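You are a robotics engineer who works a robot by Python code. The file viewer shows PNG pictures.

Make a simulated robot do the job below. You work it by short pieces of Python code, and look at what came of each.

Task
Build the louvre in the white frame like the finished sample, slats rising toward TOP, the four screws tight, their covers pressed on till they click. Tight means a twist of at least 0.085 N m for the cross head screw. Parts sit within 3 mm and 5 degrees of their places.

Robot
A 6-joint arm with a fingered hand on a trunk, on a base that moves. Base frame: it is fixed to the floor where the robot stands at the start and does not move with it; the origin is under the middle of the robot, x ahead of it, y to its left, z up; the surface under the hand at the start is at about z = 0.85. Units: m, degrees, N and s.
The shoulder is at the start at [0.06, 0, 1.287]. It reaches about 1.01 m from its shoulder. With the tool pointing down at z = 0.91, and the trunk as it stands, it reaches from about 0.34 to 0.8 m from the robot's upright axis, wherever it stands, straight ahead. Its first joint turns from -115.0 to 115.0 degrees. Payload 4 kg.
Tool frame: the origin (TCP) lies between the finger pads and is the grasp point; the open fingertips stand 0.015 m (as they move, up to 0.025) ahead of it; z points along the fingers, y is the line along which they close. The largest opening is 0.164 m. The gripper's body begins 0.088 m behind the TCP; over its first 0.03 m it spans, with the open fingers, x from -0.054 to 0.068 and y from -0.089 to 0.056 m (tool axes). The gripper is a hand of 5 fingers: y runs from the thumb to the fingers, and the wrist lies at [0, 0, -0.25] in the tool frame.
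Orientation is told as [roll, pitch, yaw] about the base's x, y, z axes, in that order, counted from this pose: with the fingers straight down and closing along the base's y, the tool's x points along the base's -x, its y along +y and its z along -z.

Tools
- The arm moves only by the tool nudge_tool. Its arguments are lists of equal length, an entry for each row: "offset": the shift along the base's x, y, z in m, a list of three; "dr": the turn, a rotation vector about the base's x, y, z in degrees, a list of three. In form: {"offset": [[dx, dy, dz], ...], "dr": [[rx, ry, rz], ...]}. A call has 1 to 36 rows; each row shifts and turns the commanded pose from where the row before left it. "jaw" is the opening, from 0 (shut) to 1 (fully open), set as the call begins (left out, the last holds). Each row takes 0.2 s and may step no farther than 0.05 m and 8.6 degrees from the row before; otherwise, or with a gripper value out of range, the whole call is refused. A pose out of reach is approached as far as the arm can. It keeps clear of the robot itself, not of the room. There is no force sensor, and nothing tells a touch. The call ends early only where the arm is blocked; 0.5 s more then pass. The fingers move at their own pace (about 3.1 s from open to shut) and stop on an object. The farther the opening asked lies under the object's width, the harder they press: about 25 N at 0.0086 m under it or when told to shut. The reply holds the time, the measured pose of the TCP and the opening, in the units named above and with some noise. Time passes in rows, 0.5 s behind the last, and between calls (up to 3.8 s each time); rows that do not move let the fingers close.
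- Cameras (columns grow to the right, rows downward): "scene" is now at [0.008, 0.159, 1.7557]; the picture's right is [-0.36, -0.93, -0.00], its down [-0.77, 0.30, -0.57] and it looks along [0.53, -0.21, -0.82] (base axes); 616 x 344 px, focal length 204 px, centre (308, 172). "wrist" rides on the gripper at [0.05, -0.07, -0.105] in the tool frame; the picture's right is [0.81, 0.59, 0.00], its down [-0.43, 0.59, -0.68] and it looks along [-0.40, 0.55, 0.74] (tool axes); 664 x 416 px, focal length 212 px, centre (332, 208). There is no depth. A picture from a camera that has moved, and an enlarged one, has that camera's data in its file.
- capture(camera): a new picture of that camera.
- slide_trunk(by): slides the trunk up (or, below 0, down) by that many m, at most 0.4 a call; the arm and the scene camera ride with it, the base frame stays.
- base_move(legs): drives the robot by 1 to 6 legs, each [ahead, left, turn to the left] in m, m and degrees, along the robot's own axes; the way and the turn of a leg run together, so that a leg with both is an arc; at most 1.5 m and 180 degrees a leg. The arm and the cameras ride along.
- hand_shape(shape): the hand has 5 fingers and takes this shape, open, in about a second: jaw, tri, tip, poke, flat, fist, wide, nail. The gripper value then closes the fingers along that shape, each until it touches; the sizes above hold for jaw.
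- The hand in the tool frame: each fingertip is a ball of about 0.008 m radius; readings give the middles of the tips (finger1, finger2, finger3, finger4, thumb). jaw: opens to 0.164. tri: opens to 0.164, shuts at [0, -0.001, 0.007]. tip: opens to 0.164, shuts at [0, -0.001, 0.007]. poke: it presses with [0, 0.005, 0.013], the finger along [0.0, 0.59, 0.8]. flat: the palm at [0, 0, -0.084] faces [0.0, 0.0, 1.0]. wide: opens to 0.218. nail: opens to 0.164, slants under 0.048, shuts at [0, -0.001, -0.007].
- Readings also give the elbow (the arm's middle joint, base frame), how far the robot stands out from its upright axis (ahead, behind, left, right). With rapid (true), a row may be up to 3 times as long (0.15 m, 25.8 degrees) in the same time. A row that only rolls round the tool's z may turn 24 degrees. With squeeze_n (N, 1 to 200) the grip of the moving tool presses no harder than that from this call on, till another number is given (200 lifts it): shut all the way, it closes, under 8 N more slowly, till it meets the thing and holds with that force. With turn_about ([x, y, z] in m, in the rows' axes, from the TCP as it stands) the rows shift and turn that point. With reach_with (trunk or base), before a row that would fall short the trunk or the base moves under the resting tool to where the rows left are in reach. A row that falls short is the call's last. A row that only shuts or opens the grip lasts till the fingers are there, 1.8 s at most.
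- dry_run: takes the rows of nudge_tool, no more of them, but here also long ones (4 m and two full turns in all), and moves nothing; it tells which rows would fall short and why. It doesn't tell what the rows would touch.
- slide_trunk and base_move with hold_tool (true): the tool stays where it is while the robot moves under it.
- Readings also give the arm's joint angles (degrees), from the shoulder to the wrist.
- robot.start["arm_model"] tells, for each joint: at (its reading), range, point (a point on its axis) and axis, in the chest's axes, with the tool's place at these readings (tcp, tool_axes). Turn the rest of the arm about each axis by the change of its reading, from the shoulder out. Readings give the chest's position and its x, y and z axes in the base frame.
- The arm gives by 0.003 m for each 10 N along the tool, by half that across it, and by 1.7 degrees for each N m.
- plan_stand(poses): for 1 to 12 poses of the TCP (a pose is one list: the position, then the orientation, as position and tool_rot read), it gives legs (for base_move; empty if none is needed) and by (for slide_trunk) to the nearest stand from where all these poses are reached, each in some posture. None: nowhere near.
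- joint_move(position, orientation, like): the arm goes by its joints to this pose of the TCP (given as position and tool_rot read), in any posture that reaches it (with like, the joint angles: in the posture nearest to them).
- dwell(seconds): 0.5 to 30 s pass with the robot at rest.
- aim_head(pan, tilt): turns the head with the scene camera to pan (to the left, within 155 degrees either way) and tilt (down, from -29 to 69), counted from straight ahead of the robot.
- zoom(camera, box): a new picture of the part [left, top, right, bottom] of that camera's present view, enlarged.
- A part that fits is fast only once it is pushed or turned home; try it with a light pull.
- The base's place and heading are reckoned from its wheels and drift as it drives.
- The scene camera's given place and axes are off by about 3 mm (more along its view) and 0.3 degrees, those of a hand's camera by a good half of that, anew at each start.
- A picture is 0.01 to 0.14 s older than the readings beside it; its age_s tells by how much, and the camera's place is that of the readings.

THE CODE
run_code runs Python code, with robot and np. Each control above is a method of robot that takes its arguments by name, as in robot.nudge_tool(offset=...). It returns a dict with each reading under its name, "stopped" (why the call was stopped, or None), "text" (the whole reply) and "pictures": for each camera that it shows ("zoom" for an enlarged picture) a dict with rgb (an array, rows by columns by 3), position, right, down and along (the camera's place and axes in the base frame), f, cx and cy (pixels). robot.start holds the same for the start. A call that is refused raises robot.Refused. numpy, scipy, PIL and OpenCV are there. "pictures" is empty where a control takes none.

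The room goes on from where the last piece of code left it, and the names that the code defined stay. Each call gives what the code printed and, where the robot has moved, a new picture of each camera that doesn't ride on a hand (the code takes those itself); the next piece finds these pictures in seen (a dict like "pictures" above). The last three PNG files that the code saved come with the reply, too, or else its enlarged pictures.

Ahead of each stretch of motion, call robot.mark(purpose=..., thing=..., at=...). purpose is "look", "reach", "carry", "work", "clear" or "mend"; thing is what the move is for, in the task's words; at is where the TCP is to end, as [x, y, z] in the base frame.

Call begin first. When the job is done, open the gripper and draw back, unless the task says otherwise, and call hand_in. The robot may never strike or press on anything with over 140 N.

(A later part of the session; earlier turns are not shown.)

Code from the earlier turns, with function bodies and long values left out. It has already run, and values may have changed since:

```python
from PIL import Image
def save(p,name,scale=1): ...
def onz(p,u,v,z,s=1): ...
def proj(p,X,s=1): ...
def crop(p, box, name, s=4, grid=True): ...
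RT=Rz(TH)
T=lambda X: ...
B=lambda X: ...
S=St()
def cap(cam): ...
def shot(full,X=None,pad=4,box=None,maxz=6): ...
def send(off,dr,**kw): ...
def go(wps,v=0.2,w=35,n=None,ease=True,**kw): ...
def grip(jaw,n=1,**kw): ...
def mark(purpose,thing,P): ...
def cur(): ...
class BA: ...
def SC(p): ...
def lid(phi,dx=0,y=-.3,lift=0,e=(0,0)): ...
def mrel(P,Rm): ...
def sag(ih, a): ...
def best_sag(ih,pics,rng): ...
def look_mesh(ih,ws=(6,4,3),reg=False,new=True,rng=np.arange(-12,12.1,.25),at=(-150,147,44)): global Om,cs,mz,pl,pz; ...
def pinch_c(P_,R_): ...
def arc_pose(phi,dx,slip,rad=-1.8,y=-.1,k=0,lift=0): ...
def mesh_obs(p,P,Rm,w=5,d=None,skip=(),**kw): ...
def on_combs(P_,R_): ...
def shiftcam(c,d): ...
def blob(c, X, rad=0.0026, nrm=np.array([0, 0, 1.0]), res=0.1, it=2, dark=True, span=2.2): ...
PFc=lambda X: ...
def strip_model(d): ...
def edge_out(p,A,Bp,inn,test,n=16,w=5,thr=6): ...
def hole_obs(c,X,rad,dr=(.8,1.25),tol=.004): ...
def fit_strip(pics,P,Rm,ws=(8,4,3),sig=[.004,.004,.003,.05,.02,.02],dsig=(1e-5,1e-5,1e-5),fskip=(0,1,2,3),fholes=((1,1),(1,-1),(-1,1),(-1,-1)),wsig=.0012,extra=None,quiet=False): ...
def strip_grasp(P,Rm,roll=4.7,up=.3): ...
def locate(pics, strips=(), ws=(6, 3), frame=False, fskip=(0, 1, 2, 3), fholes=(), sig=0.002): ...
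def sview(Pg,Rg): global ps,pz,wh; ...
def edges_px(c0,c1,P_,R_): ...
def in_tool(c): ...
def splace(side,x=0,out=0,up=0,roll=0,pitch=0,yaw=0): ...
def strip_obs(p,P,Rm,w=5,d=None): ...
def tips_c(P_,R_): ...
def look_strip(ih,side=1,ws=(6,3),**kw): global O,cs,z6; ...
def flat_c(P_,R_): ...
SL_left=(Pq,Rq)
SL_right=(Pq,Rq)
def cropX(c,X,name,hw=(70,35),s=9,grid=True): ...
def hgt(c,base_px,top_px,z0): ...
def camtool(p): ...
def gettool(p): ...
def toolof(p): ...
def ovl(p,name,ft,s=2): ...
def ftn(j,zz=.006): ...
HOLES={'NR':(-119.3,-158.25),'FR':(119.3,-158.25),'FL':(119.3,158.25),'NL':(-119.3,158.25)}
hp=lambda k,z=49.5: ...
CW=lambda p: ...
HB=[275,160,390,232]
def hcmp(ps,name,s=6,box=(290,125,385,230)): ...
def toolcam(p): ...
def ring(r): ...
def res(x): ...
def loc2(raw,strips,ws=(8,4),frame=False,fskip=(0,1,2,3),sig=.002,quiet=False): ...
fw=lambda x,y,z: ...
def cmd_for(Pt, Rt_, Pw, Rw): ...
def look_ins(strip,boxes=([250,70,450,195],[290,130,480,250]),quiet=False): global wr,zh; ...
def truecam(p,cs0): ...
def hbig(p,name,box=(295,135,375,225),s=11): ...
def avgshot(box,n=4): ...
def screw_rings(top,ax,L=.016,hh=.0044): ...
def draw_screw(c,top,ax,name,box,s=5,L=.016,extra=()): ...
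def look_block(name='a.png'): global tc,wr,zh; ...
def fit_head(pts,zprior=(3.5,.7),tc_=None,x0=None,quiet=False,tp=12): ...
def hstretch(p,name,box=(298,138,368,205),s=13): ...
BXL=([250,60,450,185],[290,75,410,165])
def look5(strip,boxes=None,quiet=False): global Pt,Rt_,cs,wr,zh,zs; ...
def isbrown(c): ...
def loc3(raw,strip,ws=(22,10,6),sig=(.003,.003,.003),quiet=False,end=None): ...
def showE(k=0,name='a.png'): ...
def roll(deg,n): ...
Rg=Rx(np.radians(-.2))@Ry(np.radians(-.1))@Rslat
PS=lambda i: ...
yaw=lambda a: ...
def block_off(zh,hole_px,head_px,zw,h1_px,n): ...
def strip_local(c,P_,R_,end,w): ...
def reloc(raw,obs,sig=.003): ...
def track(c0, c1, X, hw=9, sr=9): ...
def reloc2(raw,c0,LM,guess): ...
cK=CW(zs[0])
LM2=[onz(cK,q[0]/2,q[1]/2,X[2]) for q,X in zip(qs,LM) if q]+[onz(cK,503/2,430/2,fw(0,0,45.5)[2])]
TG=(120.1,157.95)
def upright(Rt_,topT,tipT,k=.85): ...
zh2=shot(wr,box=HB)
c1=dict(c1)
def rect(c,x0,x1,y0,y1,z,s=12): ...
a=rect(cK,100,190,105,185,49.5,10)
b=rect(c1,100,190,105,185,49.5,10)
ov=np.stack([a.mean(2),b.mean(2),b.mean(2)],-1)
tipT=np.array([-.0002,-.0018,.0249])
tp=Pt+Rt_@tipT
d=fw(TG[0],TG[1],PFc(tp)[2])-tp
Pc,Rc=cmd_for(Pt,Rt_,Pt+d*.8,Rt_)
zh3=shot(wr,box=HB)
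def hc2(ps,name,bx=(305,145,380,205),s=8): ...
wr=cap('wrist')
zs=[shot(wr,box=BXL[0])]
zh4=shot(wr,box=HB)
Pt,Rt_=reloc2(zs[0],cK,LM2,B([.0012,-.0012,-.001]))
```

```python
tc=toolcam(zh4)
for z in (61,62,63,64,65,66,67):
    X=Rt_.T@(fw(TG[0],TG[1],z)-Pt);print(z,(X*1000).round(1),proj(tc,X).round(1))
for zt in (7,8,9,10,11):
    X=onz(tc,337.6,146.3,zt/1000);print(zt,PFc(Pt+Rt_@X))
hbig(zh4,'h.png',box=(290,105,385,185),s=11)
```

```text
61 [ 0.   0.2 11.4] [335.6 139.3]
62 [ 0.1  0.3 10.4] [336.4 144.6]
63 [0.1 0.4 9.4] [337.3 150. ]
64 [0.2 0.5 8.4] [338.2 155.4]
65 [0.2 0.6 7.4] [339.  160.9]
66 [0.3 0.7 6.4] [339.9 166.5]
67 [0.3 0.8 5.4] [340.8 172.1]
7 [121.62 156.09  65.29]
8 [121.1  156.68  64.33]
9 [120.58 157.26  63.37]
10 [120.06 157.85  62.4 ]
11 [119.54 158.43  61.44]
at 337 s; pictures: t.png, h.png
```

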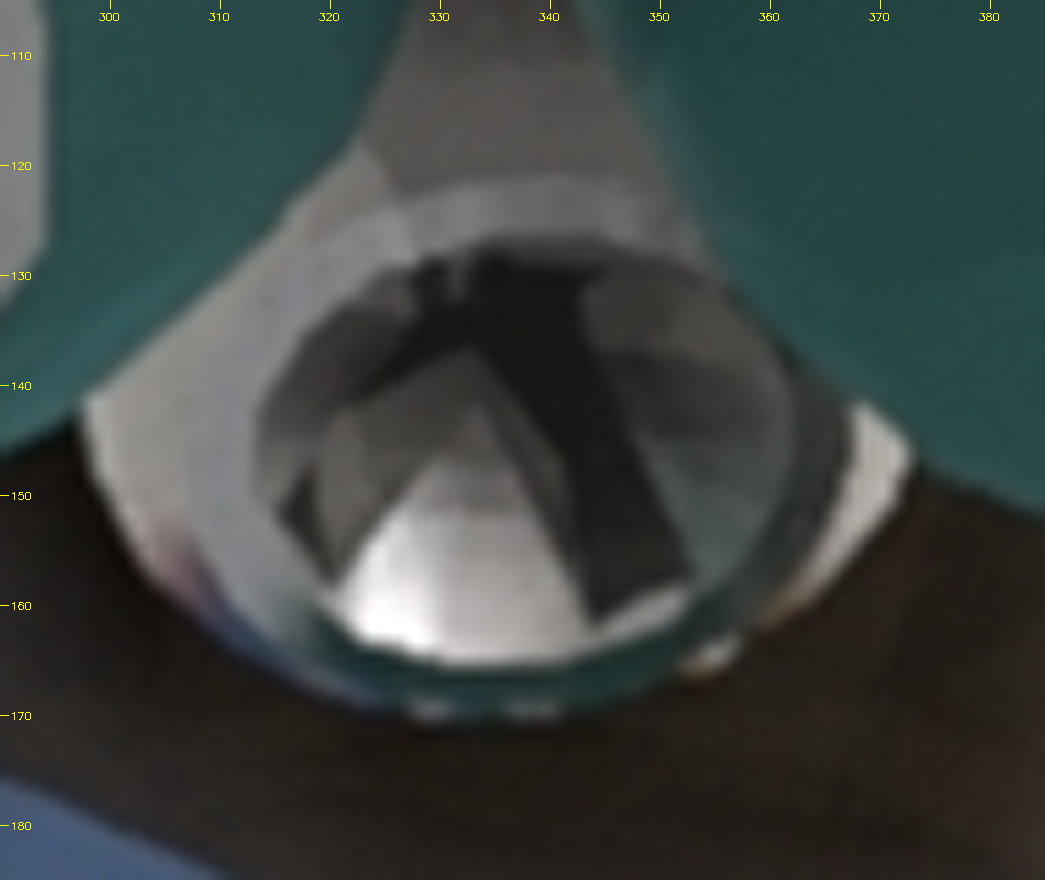

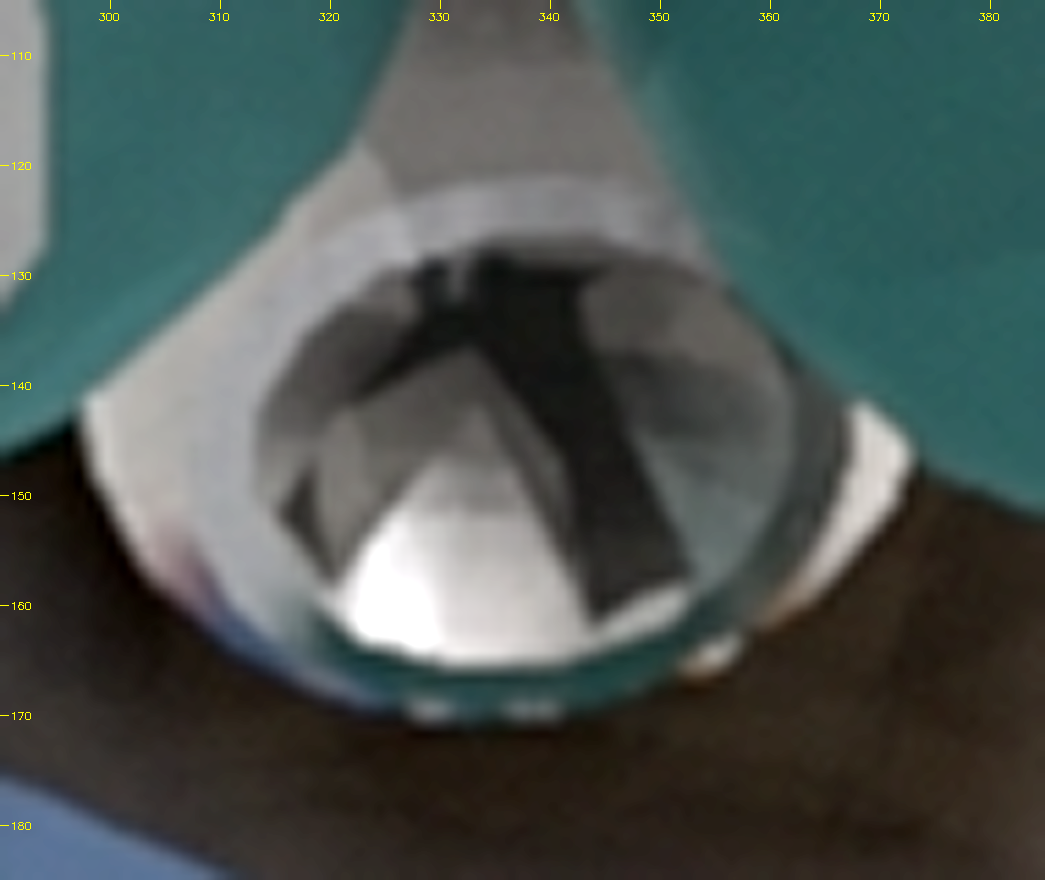

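```python
Rw=RT@yaw(160)
Pc,Rc=cmd_for(Pt,Rt_,fw(120.1,157.9,66.7),Rw)
mark('reach','screw',Pc)
go([(Pc,Rc)],n=3)
wr=cap('wrist');zs=[shot(wr,box=BXL[0])];zh5=shot(wr,box=HB)
Pt,Rt_=reloc2(zs[0],cK,LM2,B([.0012,-.0012,-.001]));print(Rt_[:,2])
hc2([zh4,zh5],'h.png',bx=(295,115,390,225),s=6)
```

```text
t 338.0 stopped None | TCP(table) [0.7495 0.1252 0.9178] cmd-meas mm [4.1 2.5 0.1] rot err [ 0.3  -0.05 -0.21] w 0.0128 q [ -20.   65.    0.   65.    0.   50. -130.] chest z 1.2861
  tracked 11
  TCP frame [120.08 159.42  66.62] true-pic [-0.5 -0.5 -0.6] true-cmd [-3.7 -3.5 -1.1] res [-1.   1.3  0.1  0.2  0.1  0.5  0.2 -0.4  0.   0.   0.  -0.8 -0.4 -0.4 -0.1 -0.7  0.3 -0.1  0.1 -0.9  0.7  0.8]
[-0.0024 -0.0029 -1.    ]
at 338 s; pictures: scene, t.png
```

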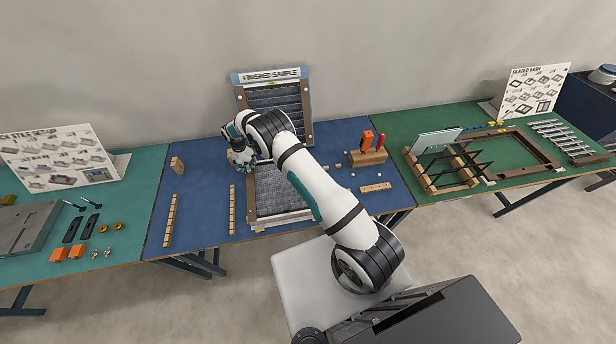

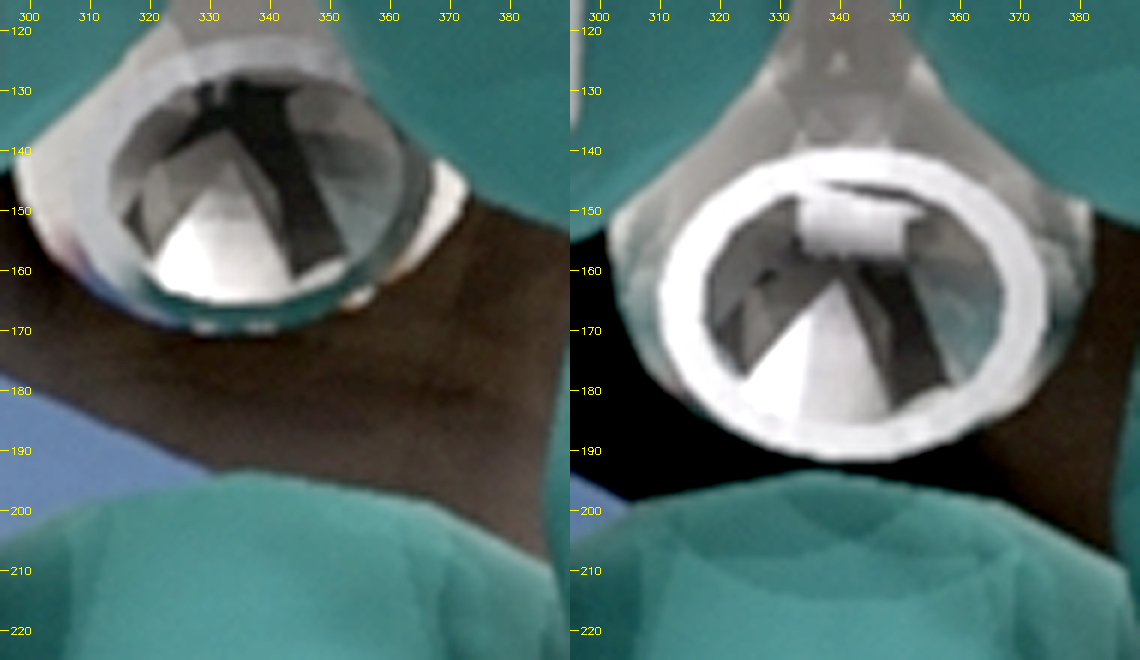

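```python
tc=toolcam(zh5)
for zt in (3.5,4,4.5,5):
    X=onz(tc,342.3,165.7,zt/1000);print(zt,(X*1000).round(2),PFc(Pt+Rt_@X))
Pc,Rc=cmd_for(Pt,Rt_,Pt+S.FRm@np.array([0,-.0018,-.0002]),Rt_)
go([(Pc,Rc)],n=1)
wr=cap('wrist');zs=[shot(wr,box=BXL[0])];zh6=shot(wr,box=HB)
Pt,Rt_=reloc2(zs[0],cK,LM2,B([.0002,-.0005,-.001]));print(Rt_[:,2])
hc2([zh5,zh6],'h.png',bx=(295,115,390,225),s=6)
```

```text
3.5 [ 1.83 -1.09  3.5 ] [120.48 157.32  63.13]
4 [ 1.61 -0.77  4.  ] [120.26 157.63  62.63]
4.5 [ 1.39 -0.46  4.5 ] [120.04 157.94  62.13]
5 [ 1.18 -0.15  5.  ] [119.82 158.25  61.63]
t 338.7 stopped None | TCP(table) [0.7501 0.1241 0.9173] cmd-meas mm [3.5 1.7 0.4] rot err [ 0.45 -0.21 -0.02] w 0.0128 q [ -20.   65.    0.   65.    0.   50. -130.] chest z 1.2861
  tracked 11
  TCP frame [120.01 157.17  65.91] true-pic [ 0.6 -1.3 -0.5] true-cmd [-3.8 -3.9 -1.6] res [-0.1 -1.3  0.1  0.2  0.1  0.1  0.2  0.1  0.2  0.2 -0.2  0.2 -1.2  0.8  0.2  0.2  0.9  0.1 -0.4 -0.2  0.  -0.3]
[-0.0053 -0.0014 -1.    ]
at 339 s; pictures: scene, t.png
```

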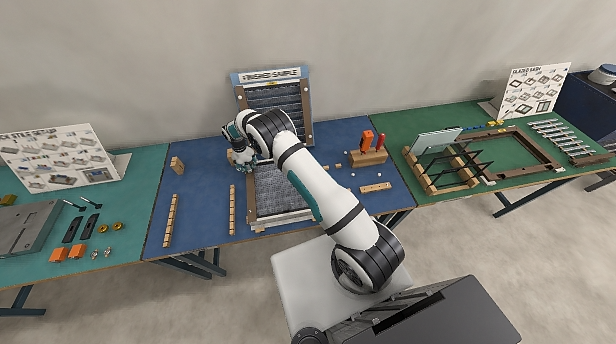

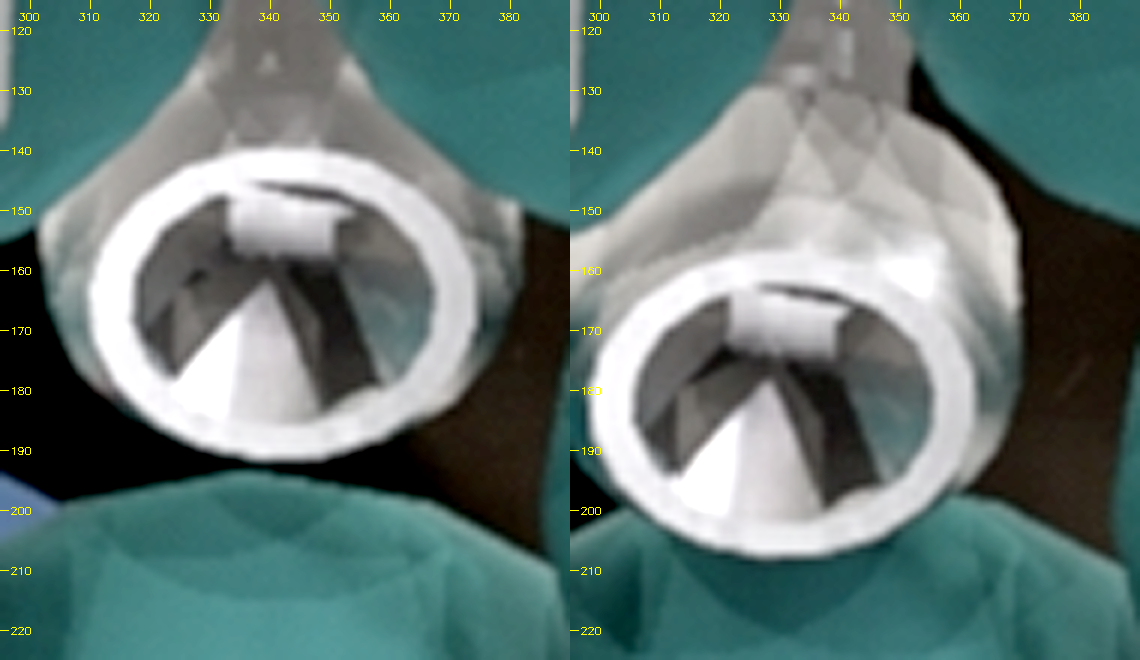

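```python
mark('work','screw',cur()[0])
send(np.array([S.FRm@[0,.0005,.0003]]),np.zeros((1,3)))
grip(0,1,squeeze_n=2)
wr=cap('wrist');zh7=shot(wr,box=HB)
hc2([zh6,zh7],'h.png',bx=(295,115,390,225),s=6)
```

```text
t 338.9 stopped None | TCP(table) [0.7501 0.1239 0.9173] cmd-meas mm [3.5 2.4 0.7] rot err [ 0.36 -0.18 -0.02] w 0.0128 q [ -20.   65.    0.   65.    0.   50. -131.] chest z 1.2861
t 339.8 stopped None | TCP(table) [0.7489 0.1221 0.9188] cmd-meas mm [ 4.7  4.3 -0.8] rot err [ 0.45 -0.21 -0.02] w 0.0051 q [ -20.   65.    0.   65.   -0.   50. -130.] chest z 1.2873
at 340 s; pictures: scene, t.png
```

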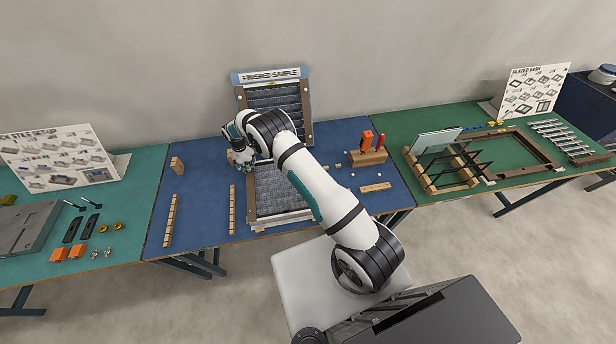

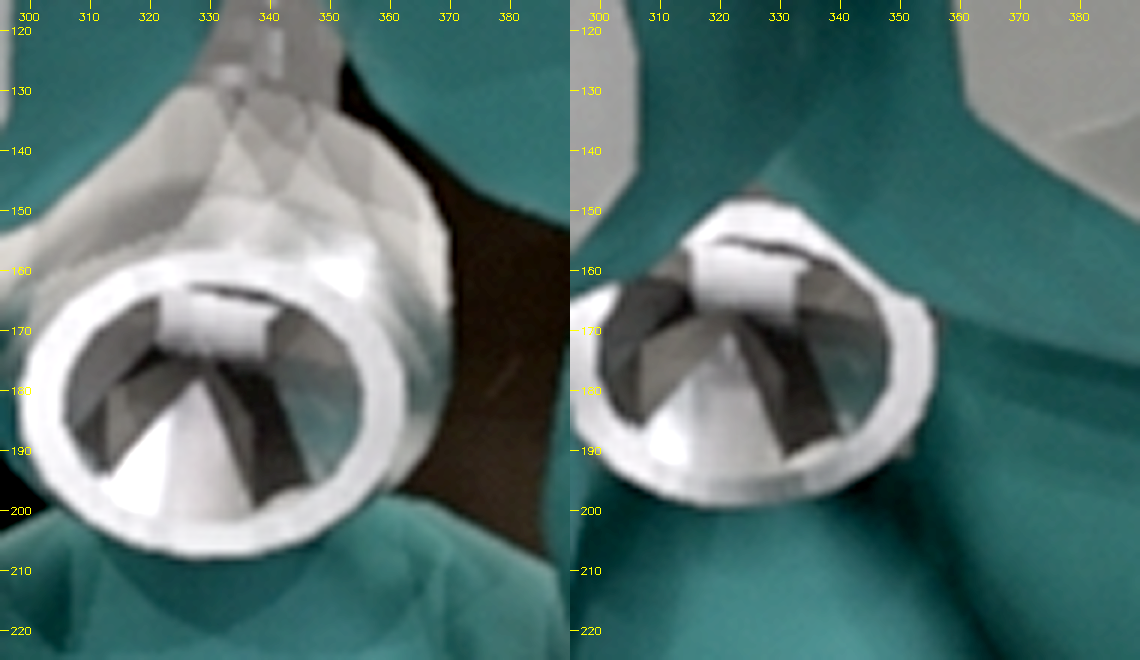

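```python
zs=[shot(wr,box=BXL[0])]
Pt,Rt_=reloc2(zs[0],cK,LM2,B([.0002,-.0005,-.001]));print(Rt_[:,2])
tc=toolcam(zh7)
for zt in (4,4.5,5,5.5):
    X=onz(tc,323.7,174.2,zt/1000);print(zt,(X*1000).round(2),PFc(Pt+Rt_@X))
try:
    r=robot.dry_run(offset=[[.0003,0,0]]*3,dr=[(S.cR[:,2]*20).tolist()]*3);print(r['text'])
except Exception as e: print(e)
```

```text
tracked 11
  TCP frame [119.65 156.38  68.02] true-pic [ 2.  -2.   0.1] true-cmd [-4.2 -5.2  0.2] res [ 0.1 -2.   0.   0.1  0.2 -0.2  0.5  0.3  0.1  0.7 -0.4  0.4 -0.4  0.3  0.   0.7  0.6  0.5 -0.5  0.4 -0.3 -1.2]
[-0.004  -0.0024 -1.    ]
4 [-0.77 -1.02  4.  ] [120.86 156.75  64.01]
4.5 [-1.   -0.71  4.5 ] [120.64 157.07  63.51]
5 [-1.23 -0.4   5.  ] [120.42 157.39  63.01]
5.5 [-1.46 -0.09  5.5 ] [120.2  157.71  62.51]
every row is in reach
fingertips at the last pose, as now bent (base frame): [[0.752, -0.004, 0.908], [0.754, 0.007, 0.908], [0.767, 0.01, 0.91], [0.772, -0.004, 0.91], [0.761, -0.013, 0.911]]
at 340 s; pictures: scene, 1273_zoom.png
```

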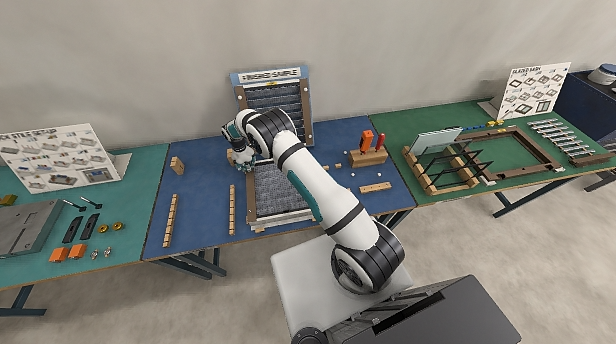

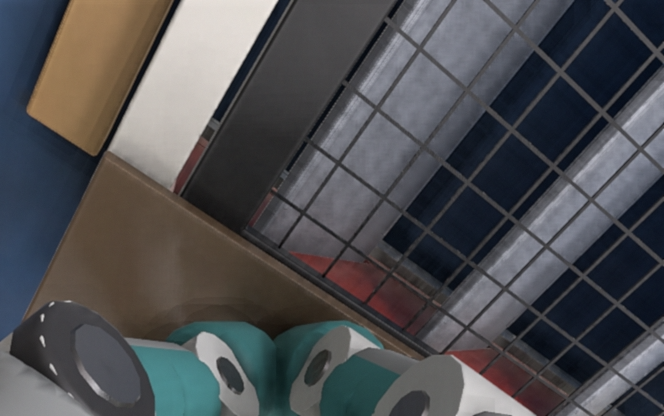

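```python
roll(180,9)
wr=cap('wrist');zh8=shot(wr,box=HB)
hc2([zh7,zh8],'h.png',bx=(295,115,390,225),s=6)
```

```text
t 342.1 stopped None | TCP(table) [0.75   0.1239 0.9175] cmd-meas mm [3.6 2.5 0.5] rot err [-0.27 -0.16  0.38] w 0.0064 q [-20.  65.   0.  66.   1.  49.  49.] chest z 1.2863
at 342 s; pictures: scene, t.png
```

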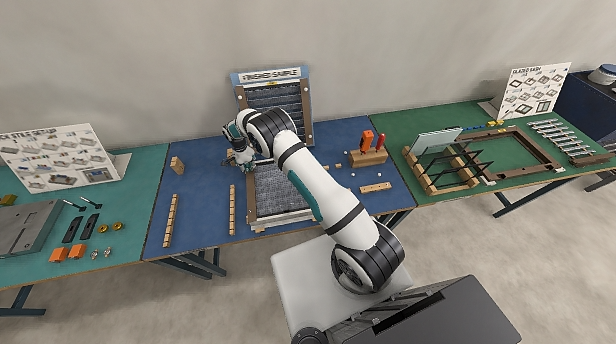

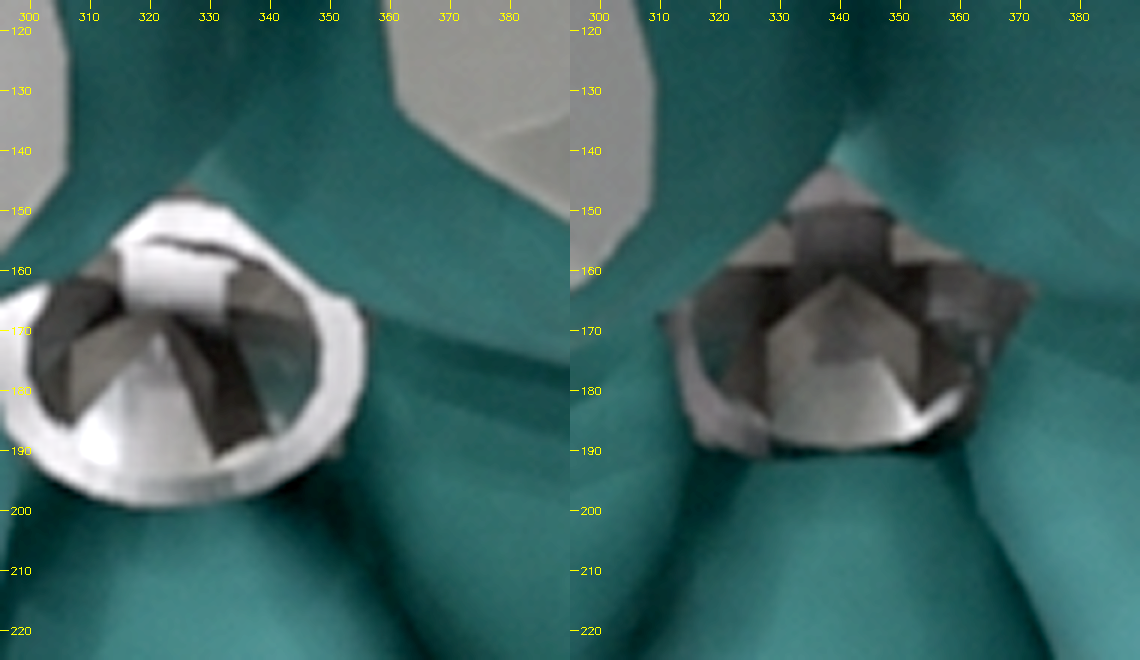

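```python
P0,R0_=cur()
go([(P0+[0,0,.007],R0_)],n=3)
wr=cap('wrist');zh9=shot(wr,box=HB)
hc2([zh8,zh9],'h.png',bx=(295,100,390,225),s=6)
```

```text
t 343.1 stopped None | TCP(table) [0.7494 0.1246 0.9252] cmd-meas mm [ 4.2  1.8 -0.2] rot err [-0.14 -0.1   0.08] w 0.0063 q [-20.  64.   0.  66.   1.  50.  49.] chest z 1.2864
at 343 s; pictures: scene, t.png
```

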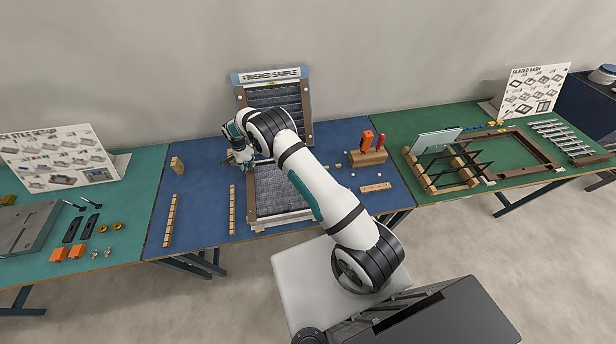

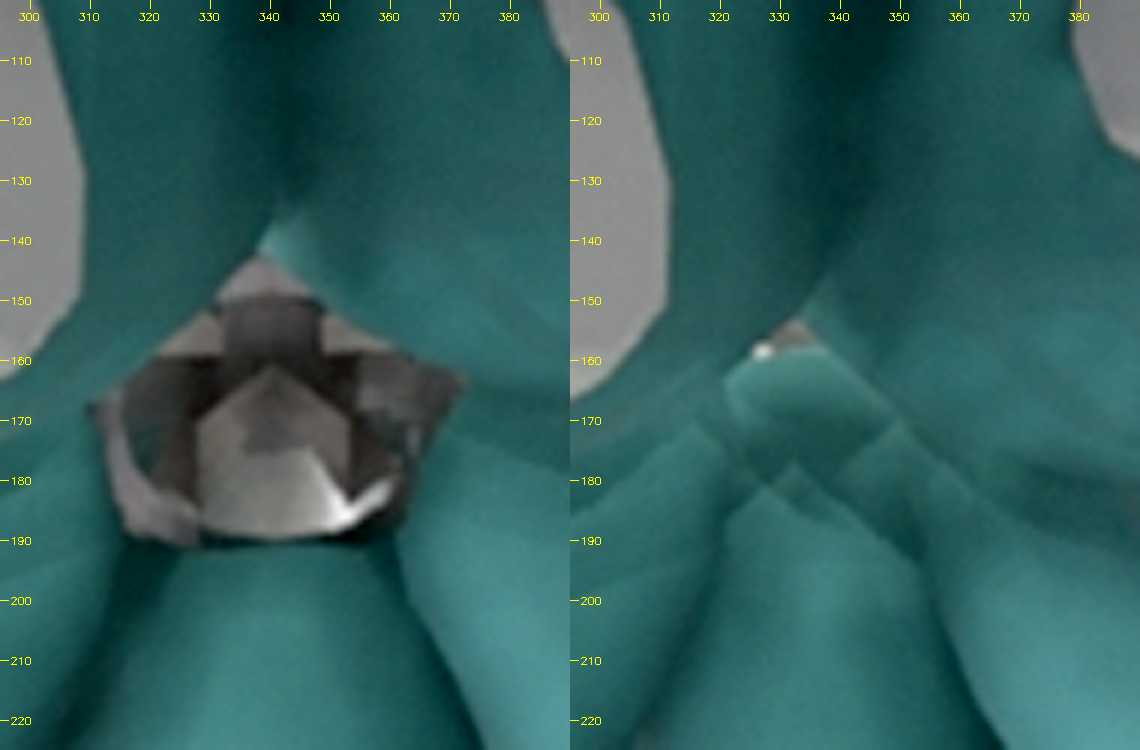

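```python
print(PS(3),Rg)
P0,R0_=cur()
mark('clear','screw',P0+[0,0,.03])
go([(P0+[0,0,.03],R0_)],n=3,jaw=.14)
wr=cap('wrist');z=shot(wr,box=[275,110,390,182]);save(z,'z.png')
```

```text
[ 0.5372 -0.5514  0.8813] [[-0.      1.      0.0017]
 [ 1.      0.     -0.0035]
 [-0.0035  0.0017 -1.    ]]
t 344.4 stopped None | TCP(table) [0.7496 0.1234 0.9546] cmd-meas mm [4.  3.  0.4] rot err [-0.27 -0.16 -0.02] w 0.0228 q [-20.  61.   0.  68.   1.  52.  49.] chest z 1.2863
at 344 s; pictures: scene, z.png
```

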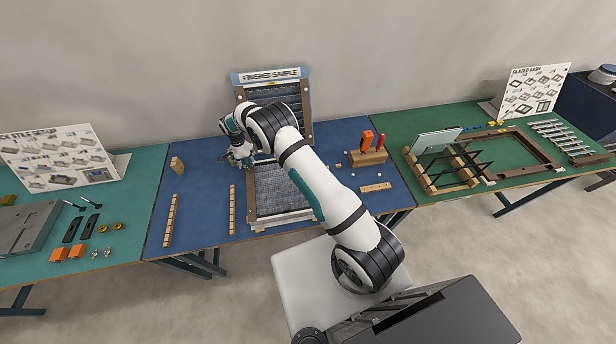

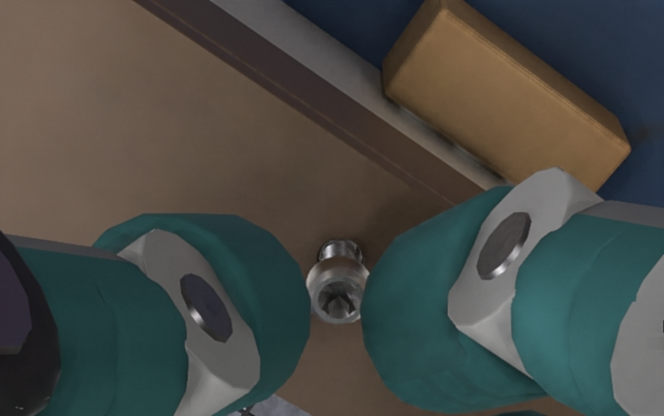

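```python
P0,R0_=cur()
mark('reach','screw',PS(3))
H=PS(3)+[0,0,.011]
wps=[(np.array([.70,.03,.975]),R0_),(np.array([.56,-.33,.97]),Rg),(H+[0,.01,.03],Rg),(H,Rg)]
go(wps,v=.28)
wr=cap('wrist');zh=shot(wr,box=[275,140,390,212]);zw=shot(wr,box=[230,60,490,223])
crop(zh,(200,0,470,270),'a.png',4);crop(zw,(0,0,664,416),'b.png',2)
```

```text
t 349.4 stopped None | TCP(table) [ 0.5333 -0.553   0.8907] cmd-meas mm [3.9 1.6 1.6] rot err [-0.4   0.    0.05] w 0.0227 q [ 53.  49.   0. 105.   0.  26. -44.] chest z 1.2872
at 349 s; pictures: scene, a.png, b.png
```

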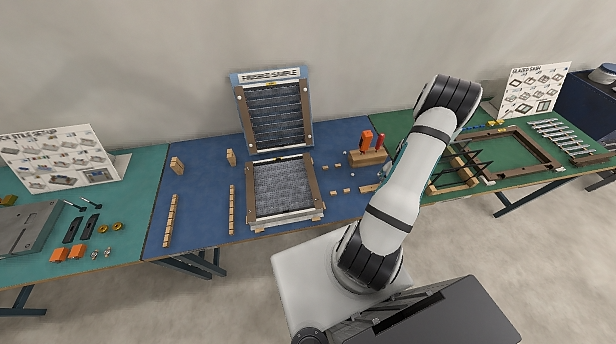

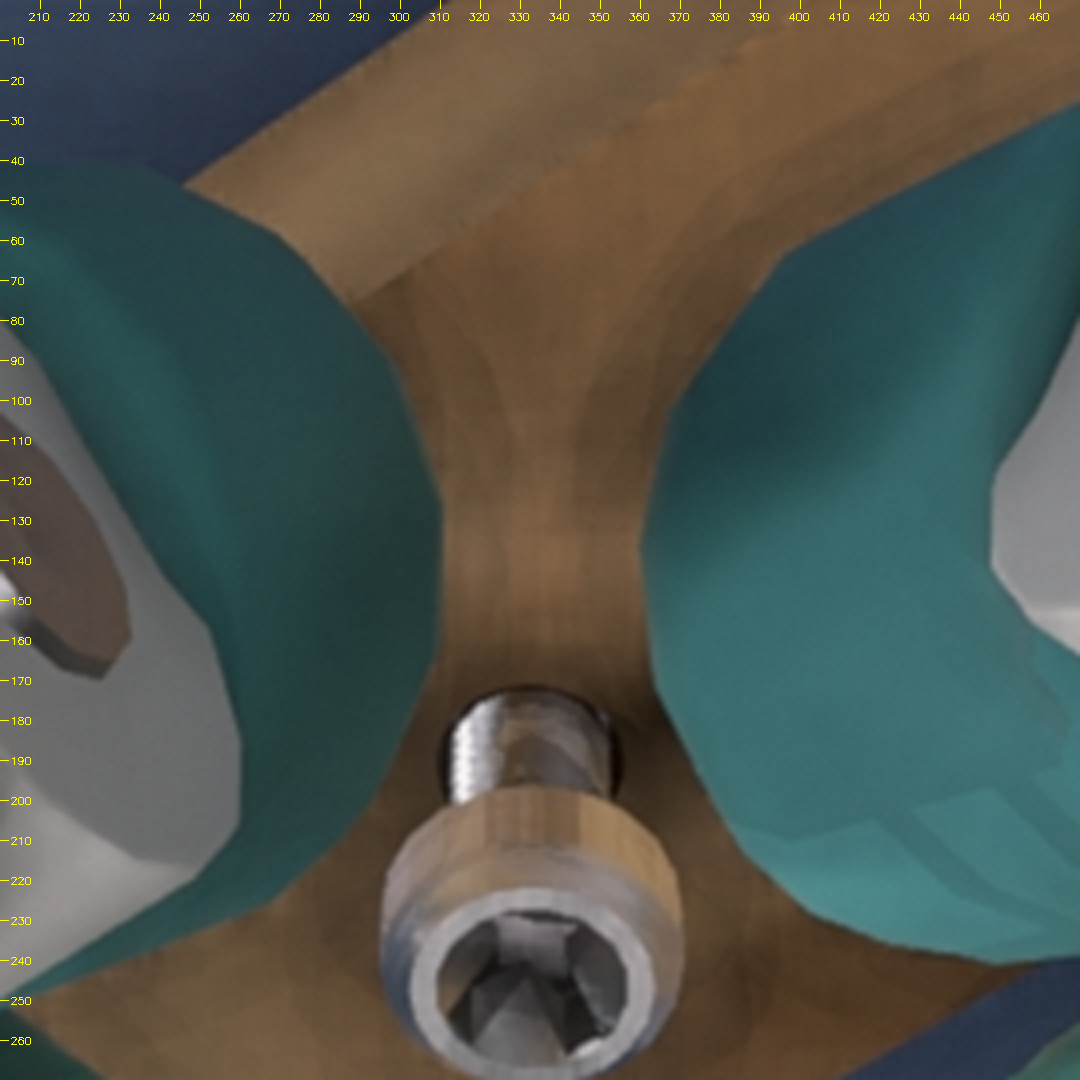

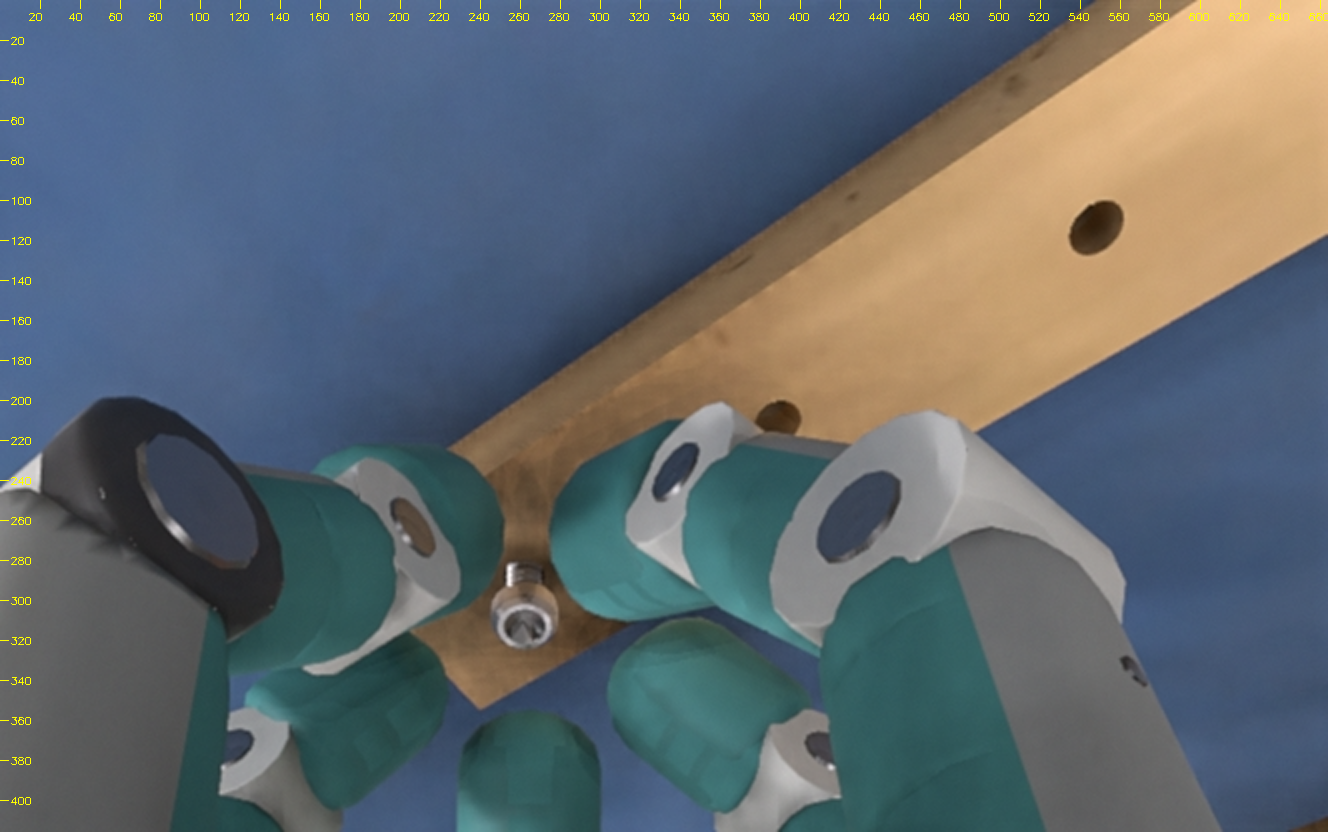

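```python
hd=block_off(zh,(332.8,190.0),(333.1,246.4),zw,(548.3,113.7),2)
P0,R0_=cur()
d=hd+[0,0,.0037]
print(d*1000)
```

```text
block z 0.8649 hole [  0.02  -0.13 -24.96] head [  0.14  -0.24 -13.16] tilt [ 0.11 -0.04 -0.09]
[ 0.1372 -0.2435 -9.4624]
at 349 s; pictures: none, as the robot has not moved
```

```python
go([(P0+d,R0_)],n=3)
wr=cap('wrist');zh=shot(wr,box=HB);hc2([zh],'h.png',bx=(290,130,385,225),s=9)
```

```text
t 350.3 stopped None | TCP(table) [ 0.5335 -0.5531  0.8823] cmd-meas mm [3.9 1.5 0.5] rot err [-0.3   0.    0.05] w 0.0228 q [ 53.  50.   0. 104.   0.  25. -44.] chest z 1.2873
at 350 s; pictures: scene, t.png
```

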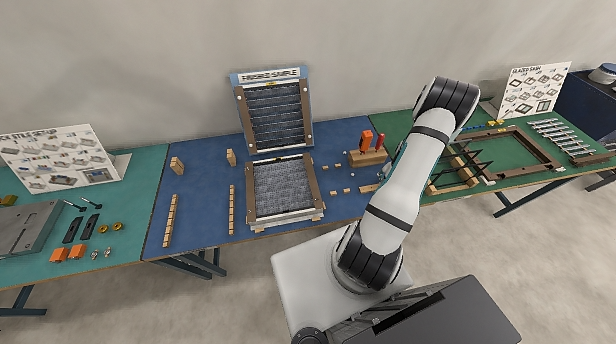

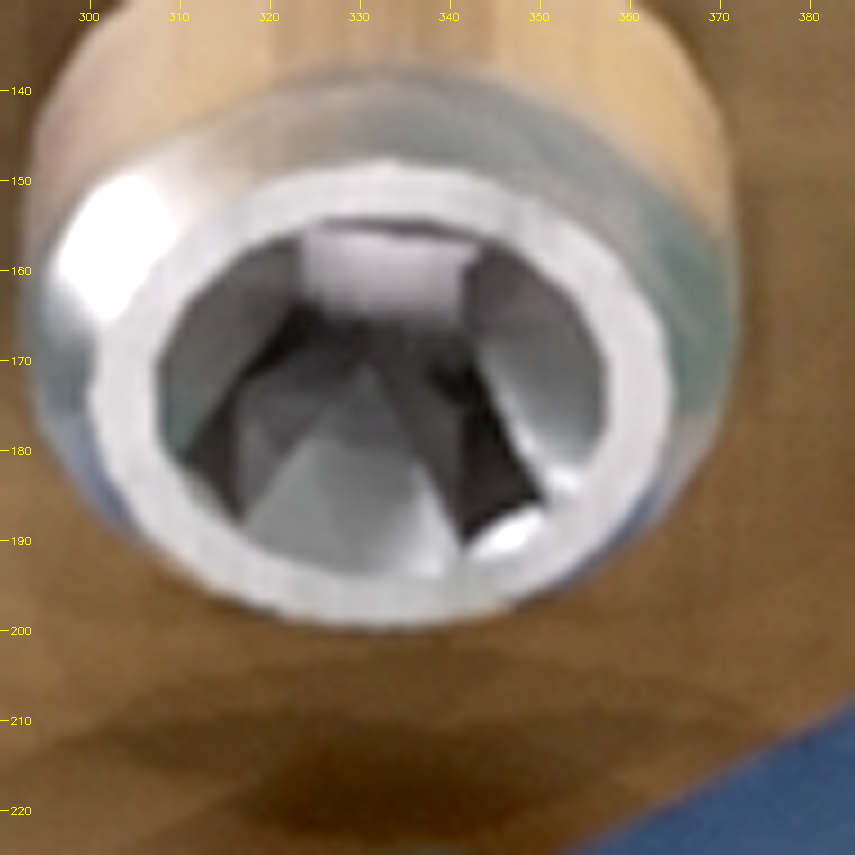

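```python
P0,R0_=cur()
go([(P0+[0,0.0002,-.0011],R0_)],n=1)
wr=cap('wrist');zh1=shot(wr,box=HB)
grip(0,1,squeeze_n=2)
wr=cap('wrist');zh2=shot(wr,box=HB);hc2([zh1,zh2],'h.png',bx=(290,130,385,225),s=6)
```

```text
t 350.8 stopped None | TCP(table) [ 0.5333 -0.5536  0.882 ] cmd-meas mm [ 4.   2.2 -0.3] rot err [-0.3   0.    0.05] w 0.0228 q [ 53.  50.   0. 104.   0.  25. -44.] chest z 1.2873
t 351.9 stopped None | TCP(table) [ 0.5315 -0.5532  0.8826] cmd-meas mm [ 5.8  1.8 -0.9] rot err [-0.4   0.    0.05] w 0.0064 q [ 53.  50.   0. 104.   0.  25. -44.] chest z 1.2877
at 352 s; pictures: scene, t.png
```

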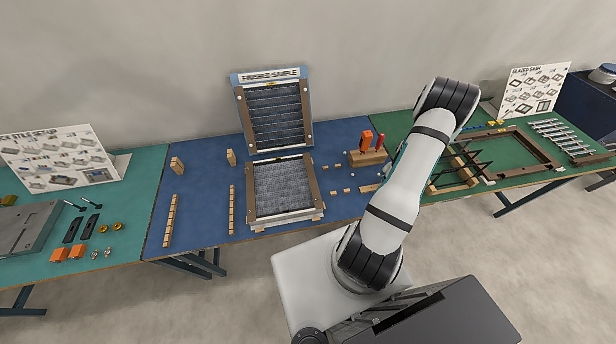

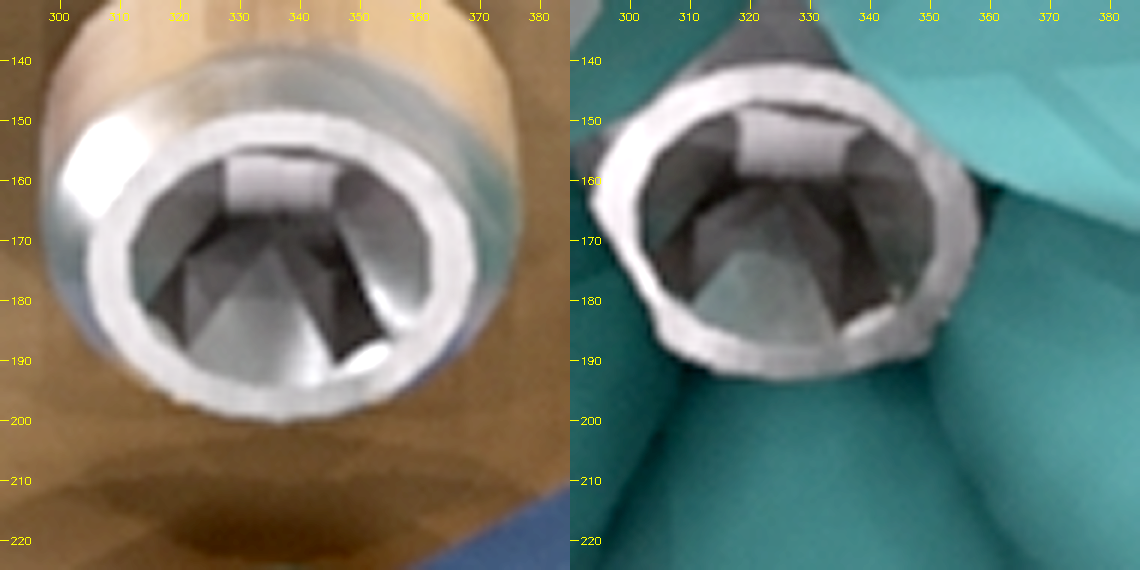

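```python
P0,R0_=cur()
mark('carry','screw',T(hp('FR',76)) if isinstance(list(HOLES)[0],str) else T(hp(1,76)))
go([(P0+[0,0,.02],R0_)],n=4,squeeze_n=1.5)
wr=cap('wrist');zh3=shot(wr,box=HB);hc2([zh2,zh3],'h.png',bx=(290,130,385,225),s=6);print(HOLES)
```

```text
t 353.3 stopped None | TCP(table) [ 0.5337 -0.5545  0.9017] cmd-meas mm [3.7 3.1 0. ] rot err [-0.3   0.    0.05] w 0.0066 q [ 53.  48.   0. 105.   0.  27. -44.] chest z 1.2869
{'NR': (-119.3, -158.25), 'FR': (119.3, -158.25), 'FL': (119.3, 158.25), 'NL': (-119.3, 158.25)}
at 353 s; pictures: scene, t.png
```

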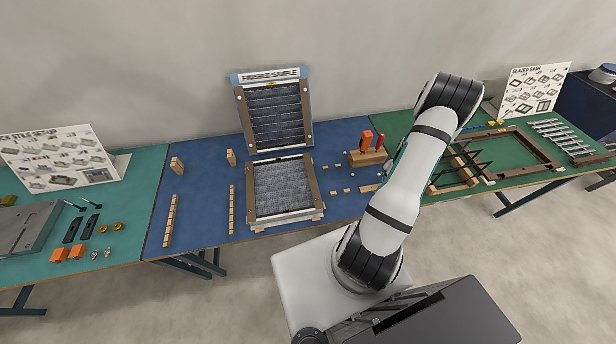

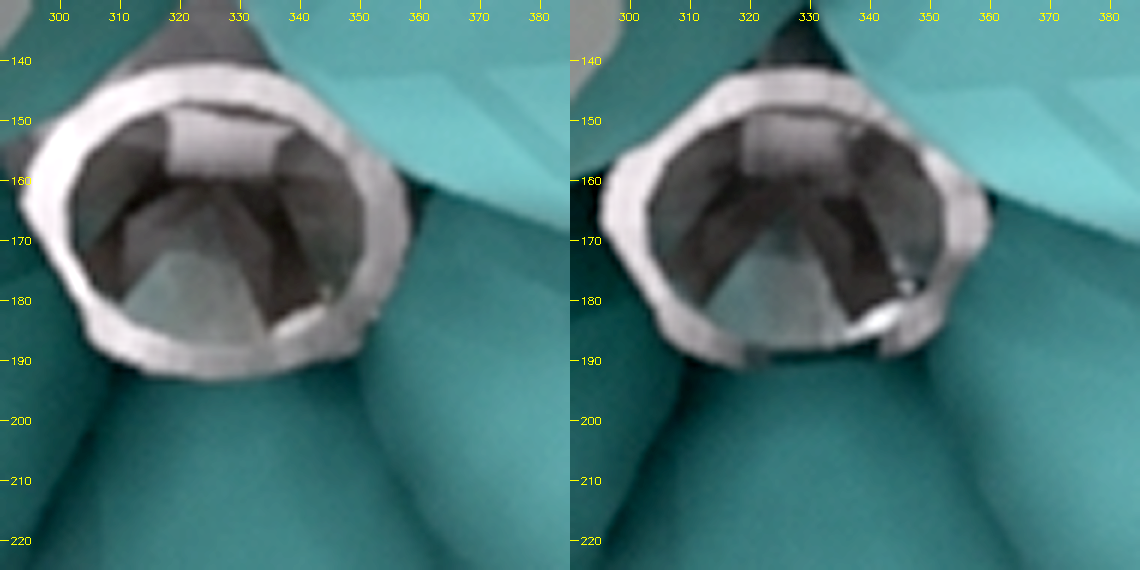

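```python
print([PFc(X) for X in LM2]);print(SL_right,SL_left,S.idz)
```

```text
[array([169.55, 133.59,  46.5 ]), array([125.17, 124.29,  44.5 ]), array([135.58, 124.01,  44.5 ]), array([125.28, 113.94,  44.5 ]), array([104.03, 113.94,  44.5 ]), array([ 94.04, 103.19,  44.5 ]), array([ 94.1 , 113.76,  44.5 ]), array([94.19, 92.73, 44.5 ]), array([125.14, 103.28,  44.5 ]), array([ 72.92, 103.23,  44.5 ]), array([143.2 , 132.41,  45.5 ])]
(array([ 0.5893, -0.2883,  0.8998]), array([[ 0.9856,  0.1692, -0.0001],
       [-0.1692,  0.9856,  0.    ],
       [ 0.0001, -0.    ,  1.    ]])) (array([0.641 , 0.0136, 0.8998]), array([[-0.9855, -0.1699, -0.    ],
       [ 0.1699, -0.9855,  0.    ],
       [-0.    , -0.    ,  1.    ]])) 0.0
at 353 s; pictures: none, as the robot has not moved
```

```python
P0,R0_=cur()
Hc=T(fw(119.8,-158.2,106))+[.0035,.002,.001]
R4=yaw(20)
wps=[(P0+[.005,.02,.045],R0_),(np.array([.60,-.33,.975]),yaw(10)),(Hc+[-.012,-.012,.012],R4),(Hc,R4)]
go(wps,v=.22)
wr=cap('wrist');zh4=shot(wr,box=HB);zA=shot(wr,box=[275,95,390,167]);zB=shot(wr,box=[230,20,490,183])
hc2([zh3,zh4],'h.png',bx=(290,130,385,225),s=6);save(zA,'a.png');save(zB,'b.png')
```

```text
t 357.4 stopped None | TCP(table) [ 0.7467 -0.1921  0.9563] cmd-meas mm [4.8 0.7 0.9] rot err [ 0.01 -0.32  0.15] w 0.0078 q [  8.  48.   0.  91.   0.  40. -18.] chest z 1.2868
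at 357 s; pictures: scene, t.png, a.png, b.png
```

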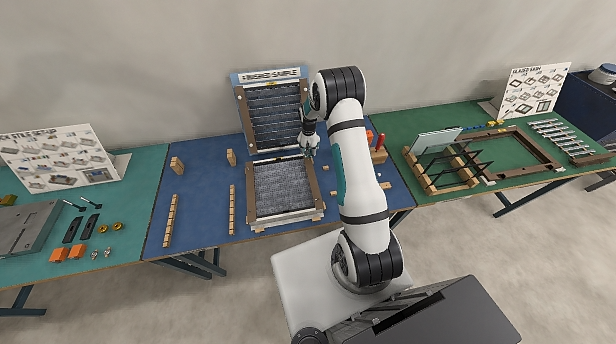

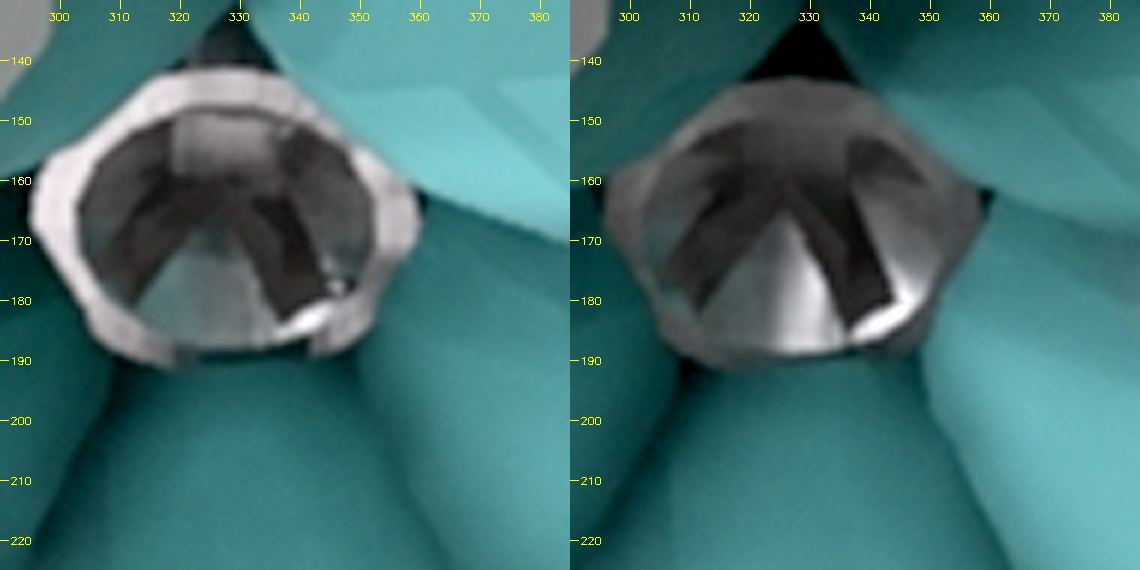

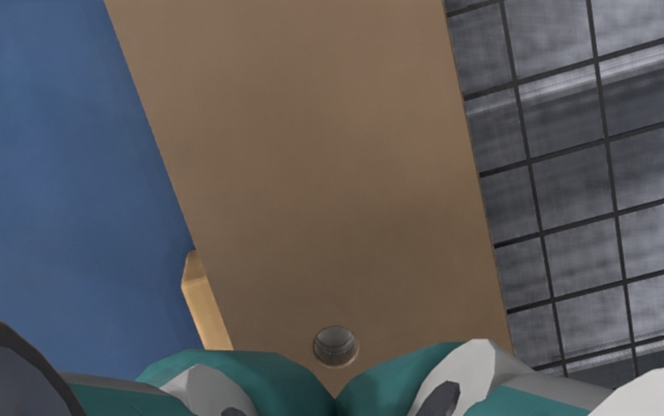

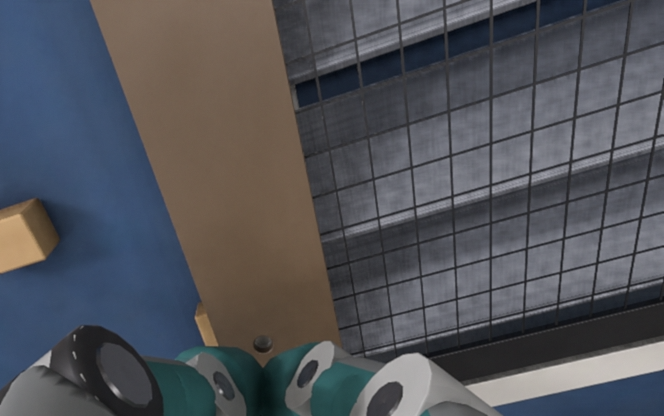

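```python
crop(zA,(300,312,372,380),'a.png',13)
c=CW(zB);P_,R_=toolof(zB);print(PFc(P_),PFc(S.cP))
g=rect(c,20,150,-200,-70,44.5,7);Image.fromarray(np.clip((g/255)**.7*300,0,255).astype(np.uint8)).save('b.png')
g2=rect(cK,60,170,70,135,44.5,7);Image.fromarray(np.clip((g2/255)**.7*300,0,255).astype(np.uint8)).save('c.png')
```

```text
[ 117.36 -157.66  106.2 ] [ 123.29 -156.18  107.  ]
at 357 s; pictures: a.png, b.png, c.png
```

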